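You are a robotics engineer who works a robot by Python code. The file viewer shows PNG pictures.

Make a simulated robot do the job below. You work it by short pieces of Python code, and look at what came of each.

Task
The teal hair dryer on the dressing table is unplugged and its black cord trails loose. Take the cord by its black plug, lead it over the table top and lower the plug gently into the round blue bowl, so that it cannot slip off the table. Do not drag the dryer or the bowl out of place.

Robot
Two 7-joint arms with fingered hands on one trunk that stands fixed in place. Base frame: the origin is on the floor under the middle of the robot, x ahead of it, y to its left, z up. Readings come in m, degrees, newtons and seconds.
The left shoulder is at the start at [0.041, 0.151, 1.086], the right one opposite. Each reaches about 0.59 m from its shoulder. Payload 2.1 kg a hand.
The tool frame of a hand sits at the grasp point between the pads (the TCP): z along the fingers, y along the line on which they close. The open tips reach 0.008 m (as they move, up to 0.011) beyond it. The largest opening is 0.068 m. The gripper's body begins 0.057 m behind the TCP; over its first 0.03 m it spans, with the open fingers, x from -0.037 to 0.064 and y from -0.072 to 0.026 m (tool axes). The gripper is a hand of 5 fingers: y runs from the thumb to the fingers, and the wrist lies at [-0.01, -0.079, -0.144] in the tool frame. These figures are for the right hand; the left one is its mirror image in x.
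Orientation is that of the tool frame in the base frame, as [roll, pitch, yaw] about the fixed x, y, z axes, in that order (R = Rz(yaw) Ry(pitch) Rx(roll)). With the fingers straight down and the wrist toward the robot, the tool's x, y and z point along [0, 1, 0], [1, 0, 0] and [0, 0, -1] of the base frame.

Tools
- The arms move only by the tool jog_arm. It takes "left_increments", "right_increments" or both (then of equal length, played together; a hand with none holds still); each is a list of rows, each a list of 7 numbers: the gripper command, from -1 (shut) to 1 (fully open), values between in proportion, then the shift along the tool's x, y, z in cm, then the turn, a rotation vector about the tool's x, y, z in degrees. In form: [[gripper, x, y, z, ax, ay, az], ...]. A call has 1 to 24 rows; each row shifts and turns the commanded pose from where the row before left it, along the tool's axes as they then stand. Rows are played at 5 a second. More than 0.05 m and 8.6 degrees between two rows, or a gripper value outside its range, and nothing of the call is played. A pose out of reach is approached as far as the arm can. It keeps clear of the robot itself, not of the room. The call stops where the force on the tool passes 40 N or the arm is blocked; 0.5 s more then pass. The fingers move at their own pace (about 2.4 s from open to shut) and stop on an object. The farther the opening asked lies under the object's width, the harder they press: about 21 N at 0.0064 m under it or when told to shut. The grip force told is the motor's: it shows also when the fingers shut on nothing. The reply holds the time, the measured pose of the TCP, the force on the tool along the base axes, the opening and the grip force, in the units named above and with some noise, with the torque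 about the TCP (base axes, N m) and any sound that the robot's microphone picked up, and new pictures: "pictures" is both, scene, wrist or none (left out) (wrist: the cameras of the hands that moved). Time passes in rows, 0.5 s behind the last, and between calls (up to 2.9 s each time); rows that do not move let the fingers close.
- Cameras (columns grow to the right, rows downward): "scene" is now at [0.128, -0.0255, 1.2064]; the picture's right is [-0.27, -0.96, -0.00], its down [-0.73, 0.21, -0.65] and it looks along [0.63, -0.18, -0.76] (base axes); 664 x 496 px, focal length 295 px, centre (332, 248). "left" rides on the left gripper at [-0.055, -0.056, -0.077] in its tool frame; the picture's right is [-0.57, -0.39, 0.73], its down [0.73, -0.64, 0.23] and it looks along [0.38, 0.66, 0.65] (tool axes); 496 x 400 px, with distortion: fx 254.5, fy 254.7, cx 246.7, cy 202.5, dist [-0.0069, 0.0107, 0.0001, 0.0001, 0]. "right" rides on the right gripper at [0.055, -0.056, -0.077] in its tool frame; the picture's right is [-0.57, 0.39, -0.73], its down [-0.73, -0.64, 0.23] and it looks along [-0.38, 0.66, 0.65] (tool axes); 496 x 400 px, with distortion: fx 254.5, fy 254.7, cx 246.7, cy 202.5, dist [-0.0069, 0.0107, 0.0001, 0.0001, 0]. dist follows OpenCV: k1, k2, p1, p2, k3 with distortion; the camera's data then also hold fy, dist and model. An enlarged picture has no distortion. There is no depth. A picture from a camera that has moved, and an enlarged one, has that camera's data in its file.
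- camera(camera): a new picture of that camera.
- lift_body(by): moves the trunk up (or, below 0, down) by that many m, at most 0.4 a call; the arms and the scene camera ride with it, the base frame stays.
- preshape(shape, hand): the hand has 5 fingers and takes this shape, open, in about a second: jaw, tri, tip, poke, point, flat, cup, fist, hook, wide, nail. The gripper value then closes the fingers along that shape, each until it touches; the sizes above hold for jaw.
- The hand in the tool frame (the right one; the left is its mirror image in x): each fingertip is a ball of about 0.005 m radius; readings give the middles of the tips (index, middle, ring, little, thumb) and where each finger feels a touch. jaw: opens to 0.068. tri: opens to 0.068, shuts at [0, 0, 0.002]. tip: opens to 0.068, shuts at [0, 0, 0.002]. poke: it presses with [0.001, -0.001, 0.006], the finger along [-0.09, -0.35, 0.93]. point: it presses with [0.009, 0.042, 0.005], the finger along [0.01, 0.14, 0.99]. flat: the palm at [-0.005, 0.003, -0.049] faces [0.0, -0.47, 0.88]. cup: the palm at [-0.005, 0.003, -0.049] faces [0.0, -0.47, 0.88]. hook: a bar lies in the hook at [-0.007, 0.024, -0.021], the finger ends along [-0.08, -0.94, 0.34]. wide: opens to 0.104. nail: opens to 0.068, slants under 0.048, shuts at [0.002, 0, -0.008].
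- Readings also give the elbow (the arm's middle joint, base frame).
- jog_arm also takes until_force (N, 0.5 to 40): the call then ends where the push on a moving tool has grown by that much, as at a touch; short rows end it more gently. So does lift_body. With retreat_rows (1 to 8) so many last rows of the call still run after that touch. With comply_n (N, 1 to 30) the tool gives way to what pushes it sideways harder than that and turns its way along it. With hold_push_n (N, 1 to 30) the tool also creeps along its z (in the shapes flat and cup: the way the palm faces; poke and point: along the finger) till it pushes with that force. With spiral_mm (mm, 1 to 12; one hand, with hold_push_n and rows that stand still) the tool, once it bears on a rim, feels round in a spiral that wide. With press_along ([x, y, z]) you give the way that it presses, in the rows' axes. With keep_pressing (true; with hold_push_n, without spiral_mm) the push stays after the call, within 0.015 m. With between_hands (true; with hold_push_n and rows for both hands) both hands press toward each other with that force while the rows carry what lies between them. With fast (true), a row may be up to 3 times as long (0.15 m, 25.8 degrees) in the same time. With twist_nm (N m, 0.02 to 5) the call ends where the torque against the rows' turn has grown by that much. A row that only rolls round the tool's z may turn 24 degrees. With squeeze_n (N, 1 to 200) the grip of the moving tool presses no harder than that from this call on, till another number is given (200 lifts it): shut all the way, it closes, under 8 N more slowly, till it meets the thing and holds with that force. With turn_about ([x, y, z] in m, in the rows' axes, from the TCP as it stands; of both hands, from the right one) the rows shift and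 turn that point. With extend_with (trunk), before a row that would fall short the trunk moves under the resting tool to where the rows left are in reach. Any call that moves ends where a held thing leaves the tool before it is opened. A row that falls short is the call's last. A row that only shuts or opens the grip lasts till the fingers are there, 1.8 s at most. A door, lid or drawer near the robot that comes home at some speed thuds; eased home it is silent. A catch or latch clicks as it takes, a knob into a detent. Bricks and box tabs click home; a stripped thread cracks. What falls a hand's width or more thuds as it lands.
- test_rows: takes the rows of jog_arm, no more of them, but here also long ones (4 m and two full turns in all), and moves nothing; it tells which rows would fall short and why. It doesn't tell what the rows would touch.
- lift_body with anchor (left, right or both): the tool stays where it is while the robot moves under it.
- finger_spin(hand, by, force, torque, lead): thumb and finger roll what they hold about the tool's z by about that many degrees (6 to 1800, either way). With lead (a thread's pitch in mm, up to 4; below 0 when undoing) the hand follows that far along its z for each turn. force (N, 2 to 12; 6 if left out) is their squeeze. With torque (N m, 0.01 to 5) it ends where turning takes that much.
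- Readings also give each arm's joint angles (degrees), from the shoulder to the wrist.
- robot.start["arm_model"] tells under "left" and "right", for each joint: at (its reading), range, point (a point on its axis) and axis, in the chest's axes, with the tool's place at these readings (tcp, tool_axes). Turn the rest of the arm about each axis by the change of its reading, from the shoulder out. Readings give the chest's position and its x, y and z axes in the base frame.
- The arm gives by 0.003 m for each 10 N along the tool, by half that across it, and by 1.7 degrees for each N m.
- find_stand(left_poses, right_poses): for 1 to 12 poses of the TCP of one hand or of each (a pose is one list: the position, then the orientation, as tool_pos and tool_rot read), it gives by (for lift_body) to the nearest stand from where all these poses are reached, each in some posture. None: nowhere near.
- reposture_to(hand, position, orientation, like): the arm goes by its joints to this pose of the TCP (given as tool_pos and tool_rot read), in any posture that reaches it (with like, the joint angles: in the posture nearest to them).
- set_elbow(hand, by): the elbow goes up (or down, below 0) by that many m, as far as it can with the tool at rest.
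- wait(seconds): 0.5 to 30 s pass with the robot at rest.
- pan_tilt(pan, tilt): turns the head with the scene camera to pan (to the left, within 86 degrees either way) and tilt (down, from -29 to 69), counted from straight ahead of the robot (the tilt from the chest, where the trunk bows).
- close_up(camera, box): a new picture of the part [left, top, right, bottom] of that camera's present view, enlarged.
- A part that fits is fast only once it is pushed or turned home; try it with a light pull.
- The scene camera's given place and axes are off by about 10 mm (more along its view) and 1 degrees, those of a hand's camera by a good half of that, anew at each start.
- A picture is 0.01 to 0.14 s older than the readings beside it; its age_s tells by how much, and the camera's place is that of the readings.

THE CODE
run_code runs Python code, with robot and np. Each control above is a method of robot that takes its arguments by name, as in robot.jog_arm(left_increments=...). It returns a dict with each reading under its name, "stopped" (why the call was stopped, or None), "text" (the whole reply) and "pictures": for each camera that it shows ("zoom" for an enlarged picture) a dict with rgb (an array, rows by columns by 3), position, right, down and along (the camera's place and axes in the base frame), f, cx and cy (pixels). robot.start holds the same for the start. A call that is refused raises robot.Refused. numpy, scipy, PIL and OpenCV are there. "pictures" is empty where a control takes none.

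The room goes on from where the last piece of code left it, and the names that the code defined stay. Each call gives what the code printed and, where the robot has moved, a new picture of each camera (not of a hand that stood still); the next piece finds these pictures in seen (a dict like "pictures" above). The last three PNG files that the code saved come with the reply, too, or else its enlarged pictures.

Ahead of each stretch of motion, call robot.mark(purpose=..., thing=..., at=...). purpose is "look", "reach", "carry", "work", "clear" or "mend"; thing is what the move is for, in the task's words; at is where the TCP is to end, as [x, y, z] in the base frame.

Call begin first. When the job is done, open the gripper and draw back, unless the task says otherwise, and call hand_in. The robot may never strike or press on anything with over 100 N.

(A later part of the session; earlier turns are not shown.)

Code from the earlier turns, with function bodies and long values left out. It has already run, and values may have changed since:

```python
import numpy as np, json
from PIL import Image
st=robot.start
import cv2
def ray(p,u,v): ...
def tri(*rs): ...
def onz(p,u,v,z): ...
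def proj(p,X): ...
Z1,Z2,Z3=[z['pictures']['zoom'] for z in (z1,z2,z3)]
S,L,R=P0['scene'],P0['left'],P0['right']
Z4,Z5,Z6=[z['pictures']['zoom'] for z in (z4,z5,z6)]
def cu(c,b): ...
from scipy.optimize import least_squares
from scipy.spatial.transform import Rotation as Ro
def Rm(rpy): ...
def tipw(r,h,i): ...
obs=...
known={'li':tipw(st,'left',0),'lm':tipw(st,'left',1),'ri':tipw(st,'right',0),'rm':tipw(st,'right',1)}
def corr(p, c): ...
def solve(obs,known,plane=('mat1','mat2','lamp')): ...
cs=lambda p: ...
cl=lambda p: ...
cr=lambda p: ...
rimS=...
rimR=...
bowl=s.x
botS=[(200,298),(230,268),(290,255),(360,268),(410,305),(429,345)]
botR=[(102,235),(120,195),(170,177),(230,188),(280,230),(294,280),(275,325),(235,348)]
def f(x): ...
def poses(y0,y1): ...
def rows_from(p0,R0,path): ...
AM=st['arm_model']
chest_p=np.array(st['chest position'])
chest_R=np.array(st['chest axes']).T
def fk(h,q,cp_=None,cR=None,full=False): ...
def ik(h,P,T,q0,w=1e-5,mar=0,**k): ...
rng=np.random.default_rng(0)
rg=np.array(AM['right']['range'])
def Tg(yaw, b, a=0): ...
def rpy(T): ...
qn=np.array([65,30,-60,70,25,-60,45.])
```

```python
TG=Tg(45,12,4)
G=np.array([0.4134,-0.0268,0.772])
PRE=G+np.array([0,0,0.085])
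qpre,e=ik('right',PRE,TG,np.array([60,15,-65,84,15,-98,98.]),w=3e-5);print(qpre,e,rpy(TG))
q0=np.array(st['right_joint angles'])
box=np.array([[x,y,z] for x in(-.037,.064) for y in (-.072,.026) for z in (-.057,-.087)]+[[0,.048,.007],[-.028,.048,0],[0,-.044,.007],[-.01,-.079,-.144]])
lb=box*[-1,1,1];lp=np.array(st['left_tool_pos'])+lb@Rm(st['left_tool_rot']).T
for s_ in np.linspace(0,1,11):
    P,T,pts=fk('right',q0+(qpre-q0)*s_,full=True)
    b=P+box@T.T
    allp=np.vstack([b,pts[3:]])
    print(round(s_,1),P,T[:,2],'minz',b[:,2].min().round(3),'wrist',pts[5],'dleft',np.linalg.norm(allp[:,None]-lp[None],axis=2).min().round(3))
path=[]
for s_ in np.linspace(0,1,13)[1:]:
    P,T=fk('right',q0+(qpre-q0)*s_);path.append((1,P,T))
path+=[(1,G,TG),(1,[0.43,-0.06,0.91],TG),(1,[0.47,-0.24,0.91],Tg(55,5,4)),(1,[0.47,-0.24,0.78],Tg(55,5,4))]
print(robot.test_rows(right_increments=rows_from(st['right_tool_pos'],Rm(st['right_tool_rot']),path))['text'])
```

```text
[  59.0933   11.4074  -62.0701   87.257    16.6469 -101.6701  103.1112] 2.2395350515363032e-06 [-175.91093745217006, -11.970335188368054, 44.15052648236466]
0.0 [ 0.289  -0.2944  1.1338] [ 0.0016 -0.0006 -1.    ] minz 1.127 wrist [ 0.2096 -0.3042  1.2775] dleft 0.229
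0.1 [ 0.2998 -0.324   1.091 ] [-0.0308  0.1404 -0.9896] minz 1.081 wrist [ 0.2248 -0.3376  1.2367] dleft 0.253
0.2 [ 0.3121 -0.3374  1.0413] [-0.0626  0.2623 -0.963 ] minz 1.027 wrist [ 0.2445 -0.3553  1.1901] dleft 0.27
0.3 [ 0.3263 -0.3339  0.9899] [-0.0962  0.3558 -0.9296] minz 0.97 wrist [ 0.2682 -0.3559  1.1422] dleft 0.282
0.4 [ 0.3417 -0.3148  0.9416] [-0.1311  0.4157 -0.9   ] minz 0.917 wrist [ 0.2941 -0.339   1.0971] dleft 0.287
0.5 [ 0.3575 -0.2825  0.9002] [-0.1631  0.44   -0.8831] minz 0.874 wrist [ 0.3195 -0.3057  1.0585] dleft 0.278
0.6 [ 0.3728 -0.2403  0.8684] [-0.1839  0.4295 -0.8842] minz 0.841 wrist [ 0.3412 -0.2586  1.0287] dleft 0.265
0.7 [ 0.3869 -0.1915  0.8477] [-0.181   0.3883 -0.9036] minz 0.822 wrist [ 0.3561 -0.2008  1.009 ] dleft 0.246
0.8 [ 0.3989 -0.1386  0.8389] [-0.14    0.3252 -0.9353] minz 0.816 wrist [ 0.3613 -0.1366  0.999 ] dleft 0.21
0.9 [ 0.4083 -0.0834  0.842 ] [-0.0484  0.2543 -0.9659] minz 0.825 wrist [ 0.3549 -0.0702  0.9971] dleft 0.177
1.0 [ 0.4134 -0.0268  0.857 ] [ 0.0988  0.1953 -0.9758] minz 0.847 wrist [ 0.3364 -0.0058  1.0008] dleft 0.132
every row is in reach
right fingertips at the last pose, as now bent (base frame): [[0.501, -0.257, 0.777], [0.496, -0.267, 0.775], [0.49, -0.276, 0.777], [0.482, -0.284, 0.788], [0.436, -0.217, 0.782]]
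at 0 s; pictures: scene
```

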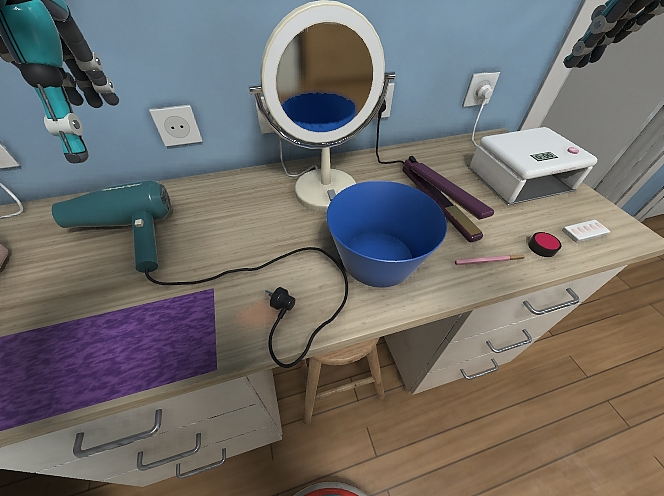

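```python
from scipy.spatial.transform import Slerp
from math import comb
def bez(ctrl,t):
    n=len(ctrl)-1;return sum(comb(n,i)*(1-t)**(n-i)*t**i*np.array(c,float) for i,c in enumerate(ctrl))
def curve(ctrl,T0,T1,n,g0,g1,ease=0.6):
    ts=np.linspace(0,1,300);pp=np.array([bez(ctrl,t) for t in ts]);al=np.r_[0,np.cumsum(np.linalg.norm(np.diff(pp,axis=0),axis=1))];al/=al[-1]
    sl=Slerp([0,1],Ro.from_matrix([T0,T1]));out=[]
    for i in range(1,n+1):
        u=i/n;u=min(1,(1-ease)*u+ease*(3*u*u-2*u**3))
        out.append((g0+(g1-g0)*u,bez(ctrl,np.interp(u,al,ts)),sl(u).as_matrix()))
    return out
th=np.linspace(0,2*np.pi,90);rim=np.c_[bowl[0]+bowl[3]*np.cos(th),bowl[1]+bowl[3]*np.sin(th),0*th+bowl[2]]
p0=np.array(st['right_tool_pos']);T0=Rm(st['right_tool_rot'])
cands={}
for name,c1,c2 in [('a',[0.35,-0.22,1.02],[0.41,-0.03,0.97]),('b',[0.34,-0.27,0.98],[0.41,-0.04,0.97]),('c',[0.33,-0.30,0.93],[0.40,-0.05,0.97])]:
    pa=curve([p0,c1,c2,PRE],T0,TG,16,1,1);cands[name]=pa
    cl_=min(np.linalg.norm((P+box@T.T)[:,None]-rim[None],axis=2).min() for g,P,T in pa)
    dl=min(np.linalg.norm((P+box@T.T)[:,None]-lp[None],axis=2).min() for g,P,T in pa)
    path=pa+[(1,G,TG),(1,[0.43,-0.06,0.91],TG),(1,[0.47,-0.24,0.91],Tg(55,5,4)),(1,[0.47,-0.24,0.78],Tg(55,5,4))]
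    print(name,cl_,dl,robot.test_rows(right_increments=rows_from(p0,T0,path))['text'].split('\n')[0])
```

```text
a 0.05077551619384527 0.09290067508000102 right hand would fall short: row 11, 12, 13, 14, 15, 16, 17, 18, 19, 20 (row 11: joint 1, 2 at its end (1 is at the shoulder); short by 0.009 m and 1.0 degrees; another posture of the arm reaches the last pose; with extend_with the robot looks for a place from which the rows are in reach)
b 0.04580585901662343 0.10408469001544675 right hand would fall short: row 12, 13, 14, 15, 16, 17, 18, 19, 20 (row 12: joint 1, 2 at its end (1 is at the shoulder); short by 0.026 m and 3.0 degrees; another posture of the arm reaches the last pose; with extend_with the robot looks for a place from which the rows are in reach)
c 0.040557534972957054 0.11487586802060633 right hand would fall short: row 12, 13, 14, 15, 16, 17, 18, 19, 20 (row 12: joint 1, 2 at its end (1 is at the shoulder); short by 0.017 m and 2.0 degrees; another posture of the arm reaches the last pose; with extend_with the robot looks for a place from which the rows are in reach)
at 0 s; pictures: scene
```

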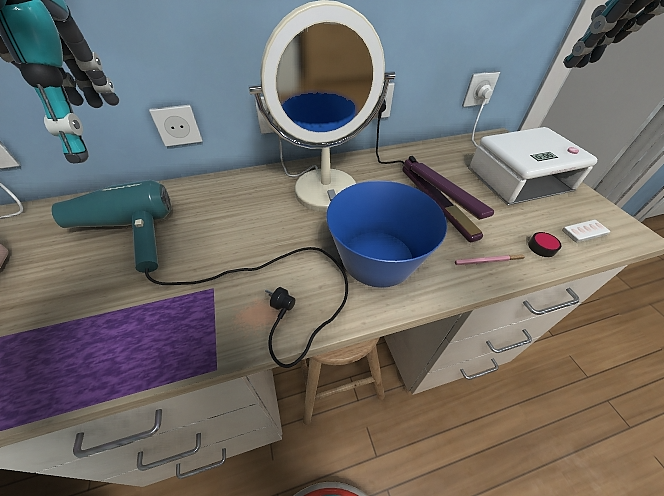

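```python
tail=[(1,G,TG),(1,[0.43,-0.06,0.91],TG),(1,[0.47,-0.24,0.91],Tg(55,5,4)),(1,[0.47,-0.24,0.78],Tg(55,5,4))]
def curve2(ctrl,rctrl,n,g0,g1,ease=0.6):
    # rctrl: orientation control matrices
    rv=[Ro.from_matrix(T@rctrl[0].T).as_rotvec() for T in rctrl]
    ts=np.linspace(0,1,300);pp=np.array([bez(ctrl,t) for t in ts]);al=np.r_[0,np.cumsum(np.linalg.norm(np.diff(pp,axis=0),axis=1))];Ln=al[-1];al/=al[-1]
    out=[]
    for i in range(1,n+1):
        u=i/n;u=min(1,(1-ease)*u+ease*(3*u*u-2*u**3))
        out.append((g0+(g1-g0)*u,bez(ctrl,np.interp(u,al,ts)),Ro.from_rotvec(bez(rv,u)).as_matrix()@rctrl[0]))
    return out,Ln
for name,c1,c2,r1,r2 in [
 ('d',[0.30,-0.30,0.93],[0.40,-0.05,0.99],Tg(85,25,0),Tg(60,20,0)),
 ('e',[0.30,-0.34,0.93],[0.40,-0.05,0.99],Tg(85,25,0),Tg(60,20,0)),
 ('f',[0.27,-0.28,0.95],[0.39,-0.05,0.98],Tg(85,25,0),Tg(60,20,0)),
 ('g',[0.30,-0.25,0.97],[0.40,-0.05,0.98],Tg(85,25,-10),Tg(60,20,0)),
 ('h',[0.31,-0.24,1.0],[0.40,-0.04,0.97],Tg(85,35,-20),Tg(60,20,-5)),
 ('i',[0.27,-0.30,0.93],[0.39,-0.05,0.98],Tg(75,4,0),Tg(60,8,0)),
 ('j',[0.33,-0.22,1.02],[0.41,-0.03,0.97],Tg(90,40,-25),Tg(60,25,-10)),
 ]:
    pa,Ln=curve2([p0,c1,c2,PRE],[T0,r1,r2,TG],18,1,1);cands[name]=pa
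    cl_=min(np.linalg.norm((P+box@T.T)[:,None]-rim[None],axis=2).min() for g,P,T in pa)
    dl=min(np.linalg.norm((P+box@T.T)[:,None]-lp[None],axis=2).min() for g,P,T in pa)
    print(name,round(Ln,3),round(cl_,3),round(dl,3),robot.test_rows(right_increments=rows_from(p0,T0,pa+tail))['text'].split('\n')[0][:150])
print(np.linalg.norm(PRE-p0))
```

```text
d 0.433 0.044 0.11 every row is in reach
e 0.444 0.043 0.112 every row is in reach
f 0.428 0.045 0.112 every row is in reach
g 0.417 0.046 0.109 every row is in reach
h 0.413 0.048 0.106 every row is in reach
i 0.436 0.045 0.114 every row is in reach
j 0.413 0.051 0.102 every row is in reach
0.40295049323707255
at 0 s; pictures: scene
```

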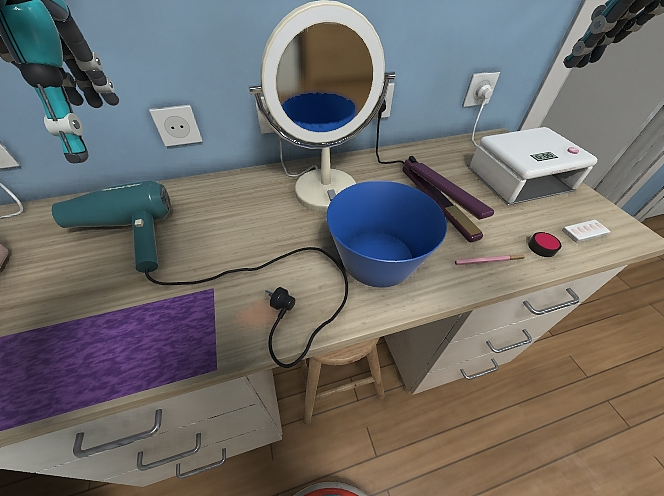

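```python
rows=rows_from(p0,T0,cands['g']);a=np.array(rows)
print(np.linalg.norm(a[:,1:4],axis=1).max(),np.linalg.norm(a[:,4:],axis=1).max())
robot.mark(purpose='reach',thing='black plug',at=[float(v) for v in G])
r=robot.jog_arm(right_increments=rows,pictures='both');print(r['text']);r1=r
```

```text
3.0059948050954084 4.054173253218217
time_s: 4.7
left_tool_pos: [0.3533, 0.0596, 1.1175]
left_tool_rot: [-180.0, -0.1, 90.0]
left_contact_force: [0.5, 0.6, 0.6]
left_torque: [-0.01, 0.0, -0.01]
left_gripper_width: 0.0675
left_gripper_force: 0.1
left_shape: jaw
left_fingertips: [[-0.0038, 0.0382, 0.0025], [0.007, 0.0387, 0.0025], [0.0181, 0.0394, 0.0005], [0.0278, 0.0369, -0.0122], [0.0002, -0.0386, 0.0008]]
left_joint angles: [107.1, 26.3, -55.5, 103.9, 71.2, -115.9, 66.2]
left_elbow: [0.2381, 0.2273, 1.1402]
right_tool_pos: [0.4104, -0.0262, 0.8581]
right_tool_rot: [-176.0, -11.9, 44.3]
right_contact_force: [0.4, 0.5, 0.5]
right_torque: [-0.02, 0.0, -0.02]
right_gripper_width: 0.0679
right_gripper_force: 0.0
right_shape: jaw
right_fingertips: [[0.0035, 0.0377, 0.002], [-0.0083, 0.0397, 0.0035], [-0.0181, 0.0391, 0.0001], [-0.0284, 0.0374, -0.0124], [0.0009, -0.0392, 0.0014]]
right_joint angles: [56.1, 10.5, -58.3, 90.1, 12.8, -104.4, 100.4]
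right_elbow: [0.2203, -0.169, 0.9547]
right joints allow a turn about the tool's z of: [70.0, -170.0]
trunk travel left (down, up): [-0.326, 0.577]
chest position: [0.0278, 0.0012, 1.0876]
chest axes: [[0.995, 0.0, -0.0995], [0.0, 1.0, -0.0004], [0.0995, 0.0004, 0.995]]
head pan, tilt: [-15.8, 49.2]
at 5 s; pictures: scene, right
```

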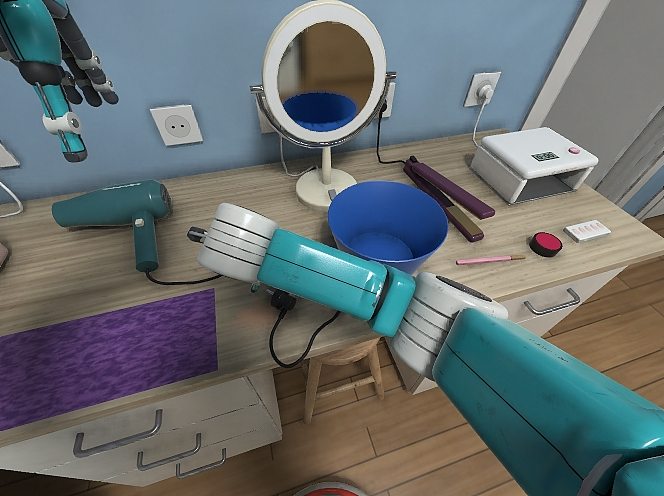

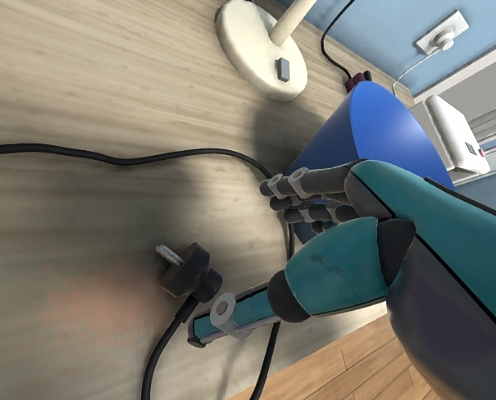

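```python
D1=cu('right',[135,225,245,335])
D2=cu('right',[250,30,390,130])
D3=cu('right',[240,150,340,240])
print(D1['position'])
```

```text
[0.4027 0.0354 0.9476]
at 5 s; pictures: 075_zoom.png, 076_zoom.png, 077_zoom.png
```

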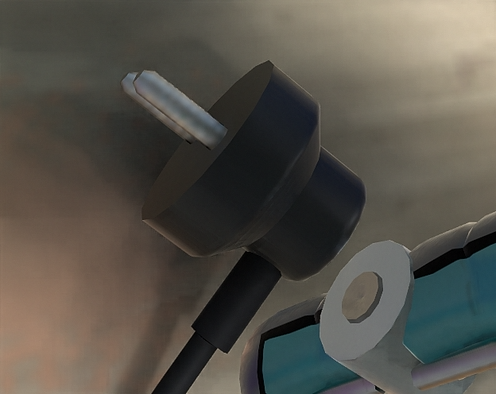

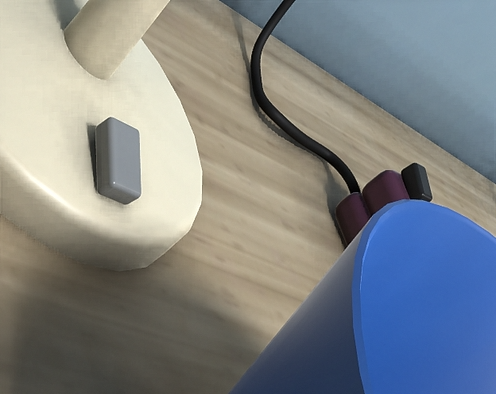

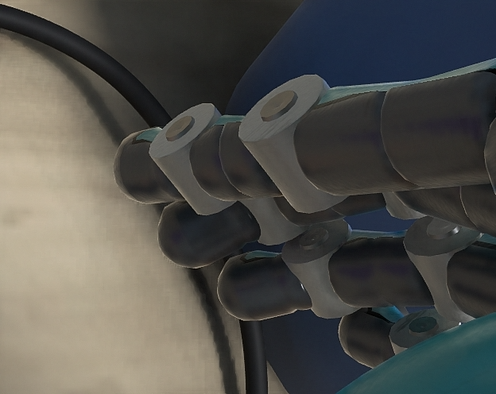

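```python
obs2={k:list(v) for k,v in obs.items()}
obs2['pin'].append(('r',D1,141,78));obs2['sleeve'].append(('r',D1,210,337))
obs2['pinlo']=[('s',Z3,208,225),('r',D1,127,80)]
obs2['b1'].append(('r',D2,109,119));obs2['b2'].append(('r',D2,138,131));obs2['ssw'].append(('r',D2,420,180))
obs2['ri2']=[('r',D3,146,168)];obs2['rm2']=[('r',D3,192,234)];obs2['rr2']=[('r',D3,251,286)]
known2=dict(known,ri2=tipw(r1,'right',0),rm2=tipw(r1,'right',1),rr2=tipw(r1,'right',2))
_tri=tri
def tri(*rs):
    if len(rs)==1: return rs[0][0]+rs[0][1]*0.14,[0]
    return _tri(*rs)
C,X,zt=solve(obs2,known2)
zc=(X['pin'][2]+X['pinlo'][2])/2;print('zc',zc)
fa,fb=onz(cr(D1),270,61,zc),onz(cr(D1),141,219,zc);print(fa,fb,(fa+fb)/2,np.linalg.norm(fa-fb))
sa,sb=onz(cr(D1),319,104,zc),onz(cr(D1),196,256,zc);print(sa,sb,(sa+sb)/2,np.linalg.norm(sa-sb))
bk=tri(ray(cs(Z3),422,315),ray(cl(Z2),402,186));print(bk)
ax=(X['pin']+X['pinlo'])/2-bk[0];print(ax,np.degrees(np.arctan2(ax[1],ax[0])))
def f(x):
    return [np.linalg.norm(onz(p,u,v,x[2])[:2]-x[:2])-x[3] for p,pts in ((cs(Z4),rimS),(cr(Z5),rimR)) for u,v in pts]
s=least_squares(f,[.45,-.2,.85,.1]);bowl=s.x;print('bowl',bowl,np.abs(s.fun).max())
def f(x):
    return [np.linalg.norm(onz(p,u,v,x[2])[:2]-x[:2])-x[3] for p,pts in ((cs(Z4),botS),(cr(Z5),botR)) for u,v in pts]
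s=least_squares(f,[.45,-.2,.76,.06]);bot=s.x;print('bottom',s.x,np.abs(s.fun).max())
```

```text
cost 14.764417138791726 166 106 table 0.7621915383074874 0.0030571682614636353
[[ 0.0056 -0.0035  0.0035]
 [ 0.0022  0.004  -0.0054]
 [-0.0029  0.0029 -0.0116]] [[ 1.0549  1.0798  0.6509]
 [-0.2994  0.0864  0.0529]
 [ 0.0047 -0.1249  0.2421]]
pin [ 0.4255 -0.0085  0.7899] [0.0009 0.0011 0.0024]
sleeve [ 0.3783 -0.0218  0.772 ] [0.0008 0.0012 0.002 ]
mat1 [0.4755 0.0807 0.7625] [0.0019 0.0014 0.0032]
mat2 [0.3268 0.0815 0.7617] [0.0013 0.0014 0.003 ]
exit [0.533  0.1871 0.7864] [0.0041 0.0028 0.0055]
sw [0.6318 0.1983 0.8154] [0.007  0.0038 0.0067]
b1 [ 0.6464 -0.1817  0.7968] [0.0015 0.002  0.0022]
b2 [ 0.6471 -0.1963  0.7966] [0.0015 0.002  0.0022]
br1 [ 0.399  -0.3642  0.7677] [0.0024 0.0028 0.004 ]
br2 [ 0.372  -0.4961  0.7727] [0.0028 0.0044 0.0045]
br3 [ 0.3787 -0.4693  0.7707] [0.0027 0.004  0.0044]
lamp [ 0.5187 -0.5821  0.7623] [0.0037 0.0044 0.0032]
ssw [ 0.7027 -0.4203  0.8036] [0.002  0.003  0.0026]
so1 [ 0.8322 -0.4082  0.8543] [0.008  0.0042 0.005 ]
so2 [ 0.8365 -0.4094  0.9344] [0.0078 0.0041 0.004 ]
so3 [ 0.8366 -0.0699  0.8534] [0.0139 0.0026 0.0083]
lj0 [0.3174 0.0527 1.1317] [0.0014 0.0013 0.0011]
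lj1 [0.383  0.0487 1.1426] [0.0025 0.0015 0.0013]
lj2 [0.3877 0.0496 1.1269] [0.0022 0.0013 0.0014]
rj1 [ 0.3208 -0.2852  1.1566] [0.0014 0.001  0.0009]
rj2 [ 0.3263 -0.2868  1.1405] [0.0013 0.001  0.0009]
li [0.3911 0.0547 1.1165] [0.0013 0.0011 0.0011]
lm [0.3912 0.0658 1.1163] [0.0013 0.0011 0.0011]
ri [ 0.3314 -0.2922  1.1294] [0.0011 0.0009 0.0009]
rm [ 0.3322 -0.3046  1.1284] [0.0011 0.001  0.0009]
pinlo [ 0.4286 -0.0119  0.7705] [0.0009 0.0012 0.0026]
ri2 [ 0.4408 -0.0499  0.8547] [0.0009 0.0012 0.0012]
rm2 [ 0.4334 -0.0593  0.8506] [0.0009 0.0012 0.0012]
rr2 [ 0.4255 -0.0664  0.852 ] [0.0009 0.0012 0.0012]
zc 0.7801823045746987
[ 0.4279 -0.0383  0.7802] [ 0.4017 -0.0089  0.7802] [ 0.4148 -0.0236  0.7802] 0.03935736219826529
[ 0.4178 -0.0479  0.7802] [ 0.3934 -0.0181  0.7802] [ 0.4056 -0.033   0.7802] 0.03855606450940983
(array([ 0.3915, -0.0466,  0.7798]), [0.0002, 0.0002])
[0.0356 0.0364 0.0004] 45.60052455910065
bowl [ 0.4575 -0.2288  0.8724  0.0992] 0.0016399405409248807
bottom [ 0.456  -0.2276  0.7691  0.0664] 0.0014216395232856949
at 5 s; pictures: none, as the robot has not moved
```

```python
def cur(r): return np.array(r['right_tool_pos']),Rm(r['right_tool_rot'])
def show(r):
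    print('\n'.join(l for l in r['text'].split('\n') if not l.startswith(('left_','chest','head','trunk'))))
PC=np.array([0.4103,-0.0282,0.780])
G=PC-TG@np.array([-0.001,0,0.004]);G[2]=0.7825
p,T=cur(r)
pa=curve([p,G+[0,0,0.03],G],T,TG,7,1,0.65,ease=0.7)
robot.mark(purpose='reach',thing='black plug',at=[float(v) for v in G])
r=robot.jog_arm(right_increments=rows_from(p,T,pa),pictures='both');show(r);print(G)
E1=cu('right',[150,130,350,330])
```

```text
time_s: 6.6
right_tool_pos: [0.4116, -0.0281, 0.7808]
right_tool_rot: [-176.0, -11.9, 44.3]
right_contact_force: [0.1, -0.4, 0.5]
right_torque: [0.0, 0.0, -0.01]
right_gripper_width: 0.0559
right_gripper_force: 0.1
right_shape: jaw
right_fingertips: [[0.0042, 0.0328, 0.0037], [-0.0066, 0.0328, 0.0029], [-0.0181, 0.0328, -0.0001], [-0.0277, 0.0317, -0.0105], [0.0, -0.0325, 0.002]]
right_joint angles: [49.5, 9.7, -63.5, 77.6, 7.9, -88.6, 104.7]
right_elbow: [0.2039, -0.1665, 0.9358]
right joints allow a turn about the tool's z of: [50.0, -90.0]
[ 0.4106 -0.0283  0.7825]
at 7 s; pictures: scene, right, 079_zoom.png
```

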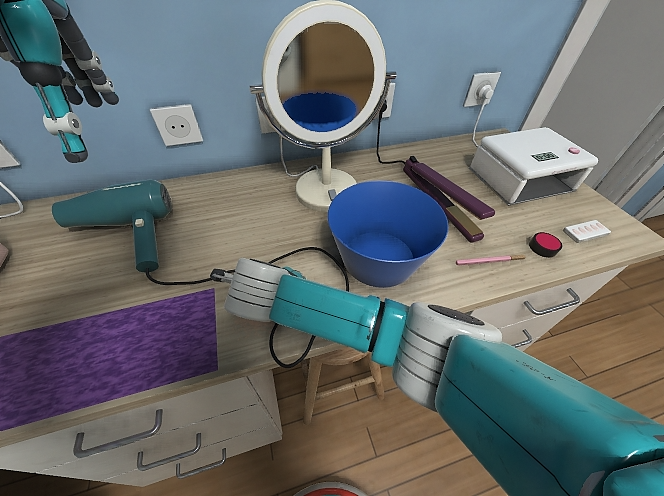

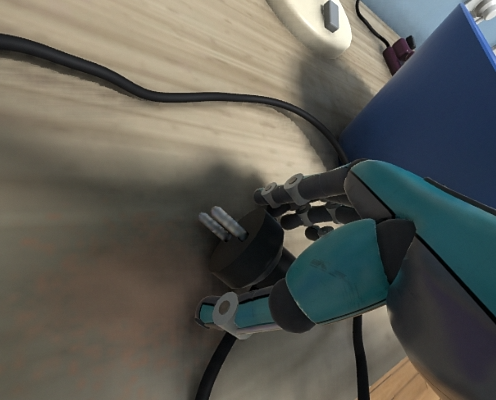

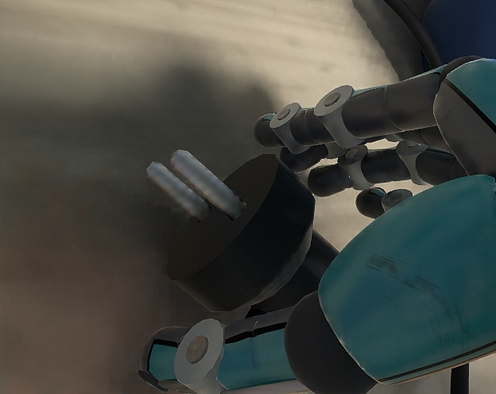

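```python
p,T=cur(r)
for n,a_,b_ in (('pin',(141,78),(178,157)),('pinlo',(127,80),(153,168)),('pinbase',(217,138),(238,210))):
    Xp,e=tri(ray(cr(D1),*a_),ray(cr(E1),*b_));print(n,Xp,e,T.T@(Xp-p))
for uv in [(274,154),(169,278),(313,200),(213,311)]:
    q=onz(cr(E1),*uv,0.783);print(q,T.T@(q-p))
print([tipw(r,'right',i) for i in range(5)])
```

```text
pin [ 0.4238 -0.0075  0.7943] [0.001, 0.001] [ 0.0254 -0.0068 -0.008 ]
pinlo [ 0.4265 -0.0103  0.7778] [0.001, 0.001] [ 0.022  -0.0018  0.0079]
pinbase [ 0.4117 -0.0189  0.7958] [0.0008, 0.0008] [ 0.0095 -0.0075 -0.0128]
[ 0.427  -0.0435  0.783 ] [ 0.0007  0.0215 -0.0036]
[ 0.4005 -0.0078  0.783 ] [ 0.0065 -0.0223  0.0007]
[ 0.4139 -0.0535  0.783 ] [-0.0153  0.0194 -0.0068]
[ 0.3922 -0.0168  0.783 ] [-0.0054 -0.0218 -0.0019]
[array([ 0.4381, -0.0476,  0.7758]), array([ 0.4305, -0.0551,  0.7744]), array([ 0.4221, -0.0636,  0.7749]), array([ 0.4136, -0.0714,  0.7832]), array([ 0.3888, -0.0048,  0.7811])]
at 7 s; pictures: none, as the robot has not moved
```

```python
r=robot.jog_arm(right_increments=[[-1,0,0,0,0,0,0]],squeeze_n=12,pictures='both');show(r)
E2=cu('right',[150,130,350,330])
```

```text
time_s: 8.7
right_tool_pos: [0.4117, -0.0281, 0.7812]
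right_tool_rot: [-176.0, -11.9, 44.3]
right_contact_force: [-0.3, 0.2, 0.0]
right_mean force: [0.14, -0.09, 0.05]
right_torque: [0.01, 0.0, 0.01]
right_gripper_width: 0.0295
right_gripper_force: 11.6
right_shape: jaw
right_fingertips: [[0.0044, 0.0204, 0.0021], [-0.0086, 0.0213, 0.0022], [-0.0192, 0.0148, -0.0002], [-0.0275, 0.0157, -0.0078], [0.0002, -0.0202, 0.0017]]
right_touch: [[0.0047, 0.0186, 0.0032], [-0.0063, 0.0187, 0.002], [-0.0177, 0.0119, -0.0012], -, [0.0001, -0.0179, 0.0017]]
right_joint angles: [49.6, 9.7, -63.5, 77.7, 7.9, -88.6, 104.6]
right_elbow: [0.2039, -0.1665, 0.9358]
right joints allow a turn about the tool's z of: [50.0, -90.0]
at 9 s; pictures: scene, right, 082_zoom.png
```

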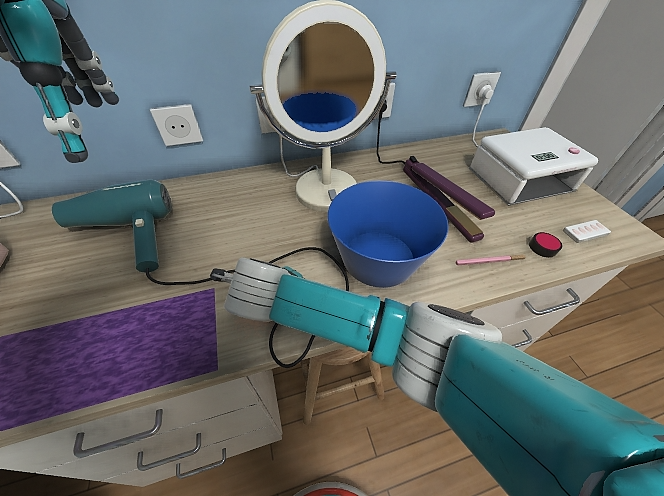

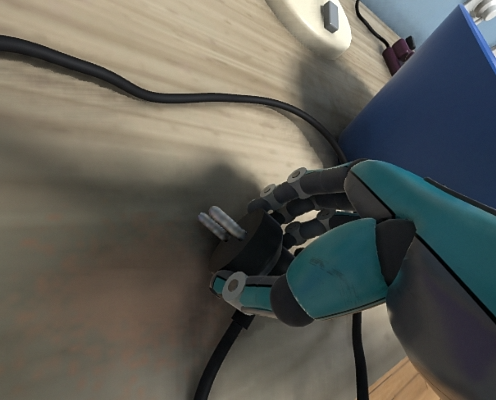

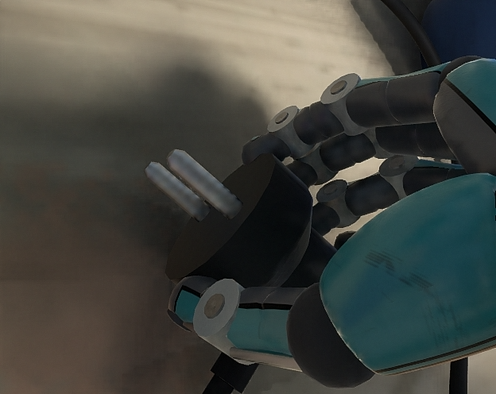

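```python
p,T=cur(r)
bc=(bowl[:2]+bot[:2])/2
TB=Tg(47,12,6)
yv=TB[:2,1]/np.linalg.norm(TB[:2,1])
DROP=np.r_[bc+0.014*yv,0.79]
hand=np.array([[x,y,z] for x in(-.037,.064) for y in (-.072,.026) for z in (-.057,-.087)]+[[0,.04,.008],[-.035,.04,0],[0,-.04,.007],[0.03,0,0.01],[0,0,0.02],[-.02,-.04,0.005]])
def wall_clear(P,T):
    w=P+hand@T.T;rr=np.interp(w[:,2],[bot[2],bowl[2]],[bot[3],bowl[3]-.003]);return rr-np.linalg.norm(w[:,:2]-bc,axis=1)
print(DROP,wall_clear(DROP,TB))
rim=np.c_[bowl[0]+bowl[3]*np.cos(th),bowl[1]+bowl[3]*np.sin(th),0*th+bowl[2]]
OVER=np.r_[DROP[:2],0.905]
pa=curve([p,p+[0,0,0.13],[0.425,-0.05,0.955],[DROP[0],DROP[1]+0.01,0.965],OVER],T,TB,22,-1,-1,ease=0.7)
for g,P,Tq in pa: print(P,np.linalg.norm((P+hand@Tq.T)[:,None]-rim[None],axis=2).min().round(3),np.linalg.norm((P+box@Tq.T)[:,None]-lp[None],axis=2).min().round(3))
print(robot.test_rows(right_increments=rows_from(p,T,pa+[(-1,DROP-[0,0,.008],TB)]))['text'])
```

```text
[ 0.467  -0.2378  0.79  ] [0.0172 0.0228 0.0197 0.0215 0.0229 0.0313 0.0223 0.0292 0.0159 0.006
 0.0451 0.0371 0.0541 0.0385]
[ 0.4117 -0.0281  0.7873] 0.055 0.194
[ 0.4118 -0.0282  0.796 ] 0.054 0.186
[ 0.4119 -0.0285  0.8072] 0.054 0.176
[ 0.4123 -0.0293  0.8205] 0.057 0.165
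[ 0.4129 -0.0307  0.8357] 0.056 0.152
[ 0.414  -0.0334  0.8522] 0.058 0.14
[ 0.4157 -0.0381  0.8697] 0.046 0.129
[ 0.4182 -0.0456  0.8872] 0.037 0.122
[ 0.4217 -0.0567  0.9035] 0.032 0.112
[ 0.4261 -0.0713  0.9173] 0.036 0.106
[ 0.431  -0.0886  0.9279] 0.046 0.109
[ 0.4361 -0.1073  0.9353] 0.052 0.118
[ 0.4412 -0.1267  0.94  ] 0.049 0.132
[ 0.4462 -0.146   0.9423] 0.052 0.149
[ 0.4508 -0.1647  0.9425] 0.059 0.165
[ 0.4551 -0.1823  0.9408] 0.068 0.177
[ 0.4588 -0.1983  0.9374] 0.071 0.19
[ 0.462  -0.2123  0.9324] 0.075 0.204
[ 0.4644 -0.2237  0.9259] 0.066 0.217
[ 0.466  -0.2317  0.9183] 0.055 0.228
[ 0.4668 -0.2361  0.9108] 0.047 0.236
[ 0.467  -0.2378  0.905 ] 0.043 0.241
every row is in reach
right fingertips at the last pose, as now bent (base frame): [[0.484, -0.248, 0.779], [0.476, -0.257, 0.776], [0.464, -0.26, 0.777], [0.458, -0.269, 0.782], [0.452, -0.223, 0.782]]
at 9 s; pictures: scene
```

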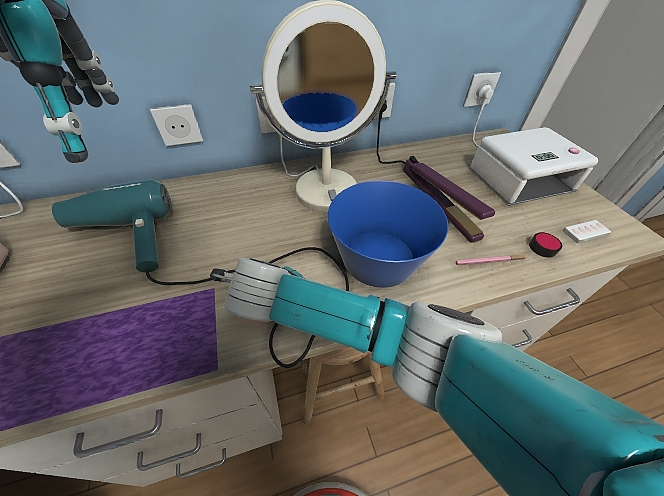

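```python
xv=TB[:2,0]/np.linalg.norm(TB[:2,0])
DROP=np.r_[bc+0.008*yv+0.003*xv,0.79];print(DROP,wall_clear(DROP,TB))
OVER=np.r_[DROP[:2],0.90]
pa=curve([p,p+[0,0,0.13],[0.43,-0.05,0.95],[DROP[0],DROP[1]+0.01,0.95],OVER],T,TB,22,-1,-1,ease=0.7)
robot.mark(purpose='carry',thing='black plug',at=[float(v) for v in DROP])
r=robot.jog_arm(right_increments=rows_from(p,T,pa),pictures='both');show(r)
F1=cu('scene',[220,160,480,380])
F2=robot.camera(camera='left')['pictures']['left'];Image.fromarray(F2['rgb']).save('left.png');Image.fromarray(F1['rgb']).save('f1.png')
```

```text
[ 0.4647 -0.2315  0.79  ] [0.0146 0.0207 0.0259 0.0276 0.0166 0.0249 0.0238 0.0313 0.0217 0.0126
 0.0389 0.0361 0.0574 0.0348]
time_s: 14.1
right_tool_pos: [0.4622, -0.2317, 0.8989]
right_tool_rot: [-174.0, -12.2, 45.5]
right_contact_force: [0.1, -0.4, 0.2]
right_torque: [0.0, -0.03, 0.01]
right_gripper_width: 0.0281
right_gripper_force: 11.6
right_shape: jaw
right_fingertips: [[0.0029, 0.0214, 0.0034], [-0.007, 0.0206, 0.0024], [-0.0167, 0.0154, 0.0004], [-0.0275, 0.0157, -0.0078], [0.0012, -0.0211, 0.0017]]
right_touch: [[0.0029, 0.0179, 0.0033], [-0.0065, 0.0185, 0.0033], [-0.0171, 0.011, 0.0002], -, [0.0013, -0.0183, 0.0018]]
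right_joint angles: [59.6, 40.2, -40.2, 82.2, 33.7, -85.7, 69.8]
right_elbow: [0.1977, -0.2793, 0.9979]
right joints allow a turn about the tool's z of: [60.0, -100.0]
at 14 s; pictures: scene, right, left.png, f1.png
```

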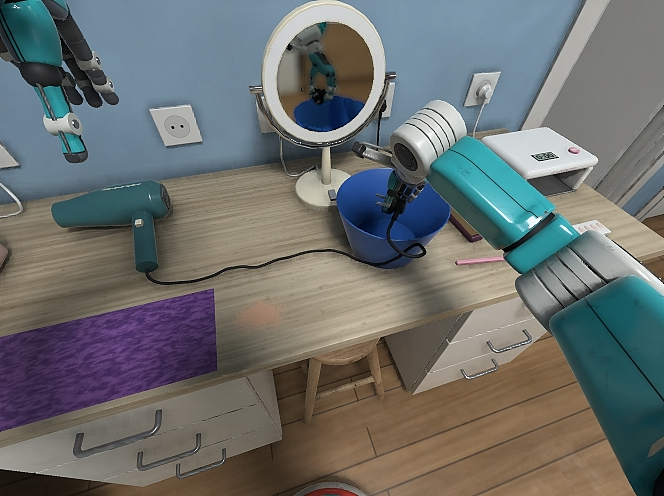

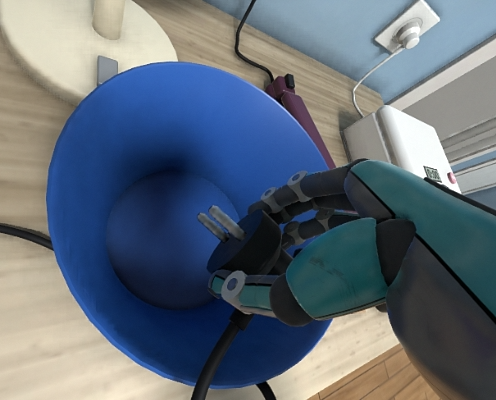

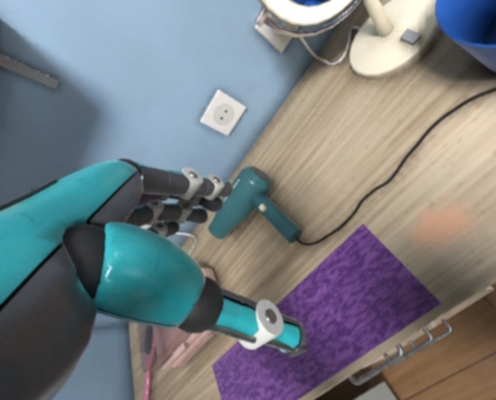

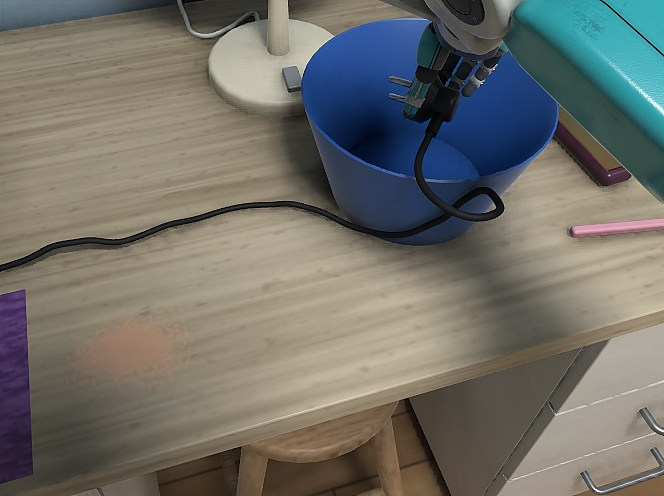

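```python
G1=cu('scene',[310,150,480,290])
G2=robot.camera(camera='right')['pictures']['right']
G3=cu('left',[376,0,496,130])
G4=cu('scene',[280,70,380,140])
Sn=robot.camera(camera='scene')['pictures']['scene']
print(Sn['position'],S['position'],Sn['along'],S['along'])
```

```text
[ 0.1295 -0.0247  1.2062] [ 0.128  -0.0255  1.2064] [ 0.6252 -0.177  -0.7602] [ 0.6261 -0.1766 -0.7595]
at 14 s; pictures: 090_zoom.png, 092_zoom.png, 093_zoom.png
```

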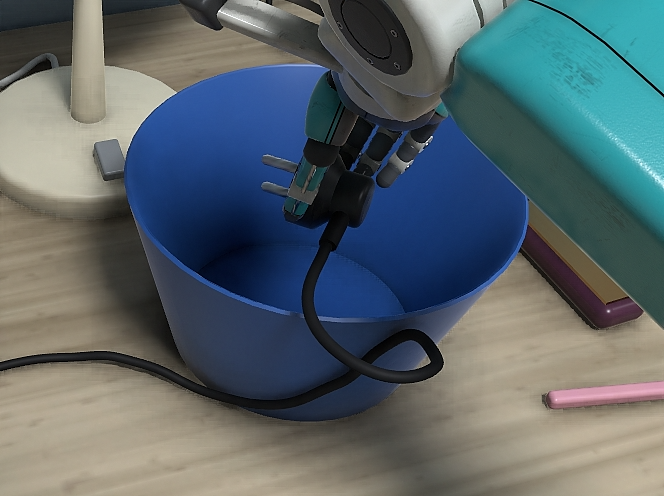

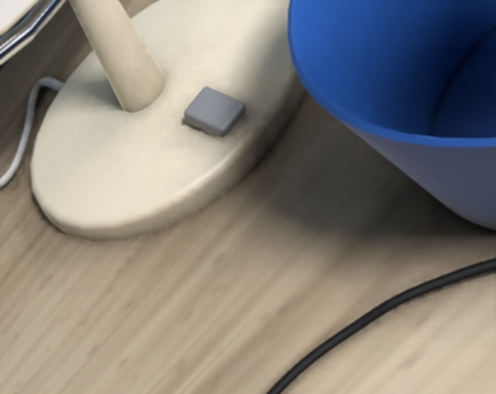

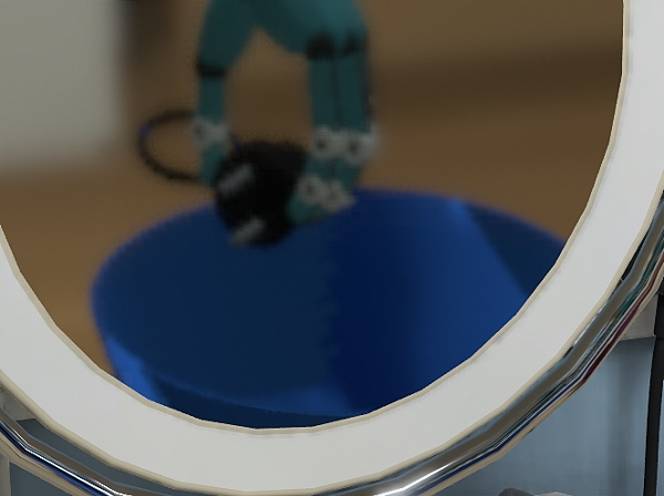

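```python
rimG1=[(125,175),(140,130),(180,93),(230,72),(290,65),(528,215),(510,268),(460,303),(400,318),(350,321),(270,310),(200,279),(145,228)]
rimG2=[(47,210),(55,150),(85,98),(130,69),(175,62),(230,73),(280,105),(320,150),(60,270),(90,320),(140,365),(230,388),(290,368),(325,335)]
def fitrim(views,z=None):
    def f(x):
        zz=x[2] if z is None else z
        return [np.linalg.norm(onz(p,u,v,zz)[:2]-x[:2])-x[3] for p,pts in views for u,v in pts]
    s=least_squares(f,[.45,-.2,.87,.1]);return s.x,np.abs(s.fun).max()
print(fitrim([(cs(G1),rimG1),(cr(G2),rimG2)]))
print(fitrim([(cs(G1),rimG1)],bowl[2]),fitrim([(cs(Z4),rimS)],bowl[2]))
print(fitrim([(cr(G2),rimG2)],bowl[2]))
H1=cu('scene',[30,160,250,330])
print(onz(cs(H1),328,181,.815),onz(cs(Z6),328,181,.815))
H2=cu('right',[130,240,330,400])
```

```text
(array([ 0.494 , -0.2567,  0.8724,  0.0999]), np.float64(0.0024736690700951774))
(array([ 0.493 , -0.2567,  0.8699,  0.099 ]), np.float64(0.0009723607597050682)) (array([ 0.4574, -0.2288,  0.8705,  0.0988]), np.float64(0.0007219320454995432))
(array([ 0.4949, -0.2565,  0.87  ,  0.1005]), np.float64(0.0012200495709043385))
[0.6322 0.1989 0.815 ] [0.6325 0.1988 0.815 ]
at 14 s; pictures: 095_zoom.png, 096_zoom.png
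```

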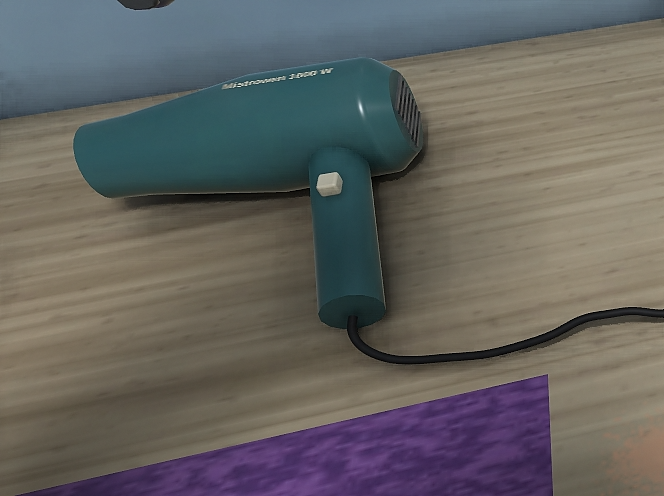

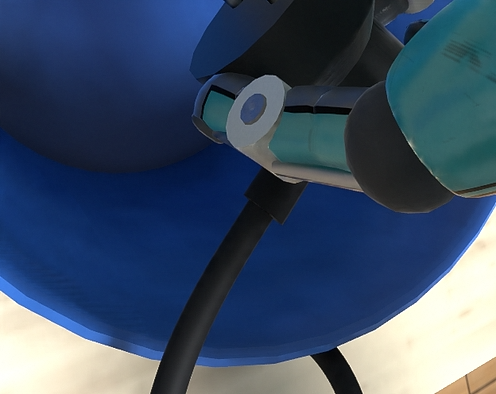

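```python
r_over=r;pa_carry=pa;p_grasp,T_grasp=p.copy(),T.copy()
w=robot.wait(seconds=1.5);show(w)
I1=cu('scene',[365,195,445,275])
I2=cu('scene',[130,220,290,320])
I3=cu('scene',[260,215,400,300])
import importlib,os
print([ (m,importlib.util.find_spec(m) is not None) for m in ('matplotlib','numba')],os.cpu_count())
```

```text
time_s: 15.6
right_tool_pos: [0.4621, -0.2319, 0.8989]
right_tool_rot: [-174.0, -12.2, 45.4]
right_contact_force: [0.2, 0.2, -0.5]
right_mean force: [-0.19, 0.07, -0.43]
right_torque: [0.02, 0.0, -0.02]
right_gripper_width: 0.0281
right_gripper_force: 11.8
right_shape: jaw
right_fingertips: [[0.0029, 0.0214, 0.0034], [-0.007, 0.0206, 0.0024], [-0.0167, 0.0154, 0.0004], [-0.0275, 0.0157, -0.0078], [0.0012, -0.0211, 0.0017]]
right_touch: [[0.0028, 0.0179, 0.003], [-0.0065, 0.0184, 0.0035], [-0.0174, 0.0109, -0.0009], -, [0.0003, -0.0172, 0.0021]]
right_joint angles: [59.6, 40.2, -40.2, 82.2, 33.7, -85.7, 69.8]
right_elbow: [0.1977, -0.2793, 0.9979]
[('matplotlib', False), ('numba', False)] 2
at 16 s; pictures: scene, 098_zoom.png, 099_zoom.png, 100_zoom.png
```

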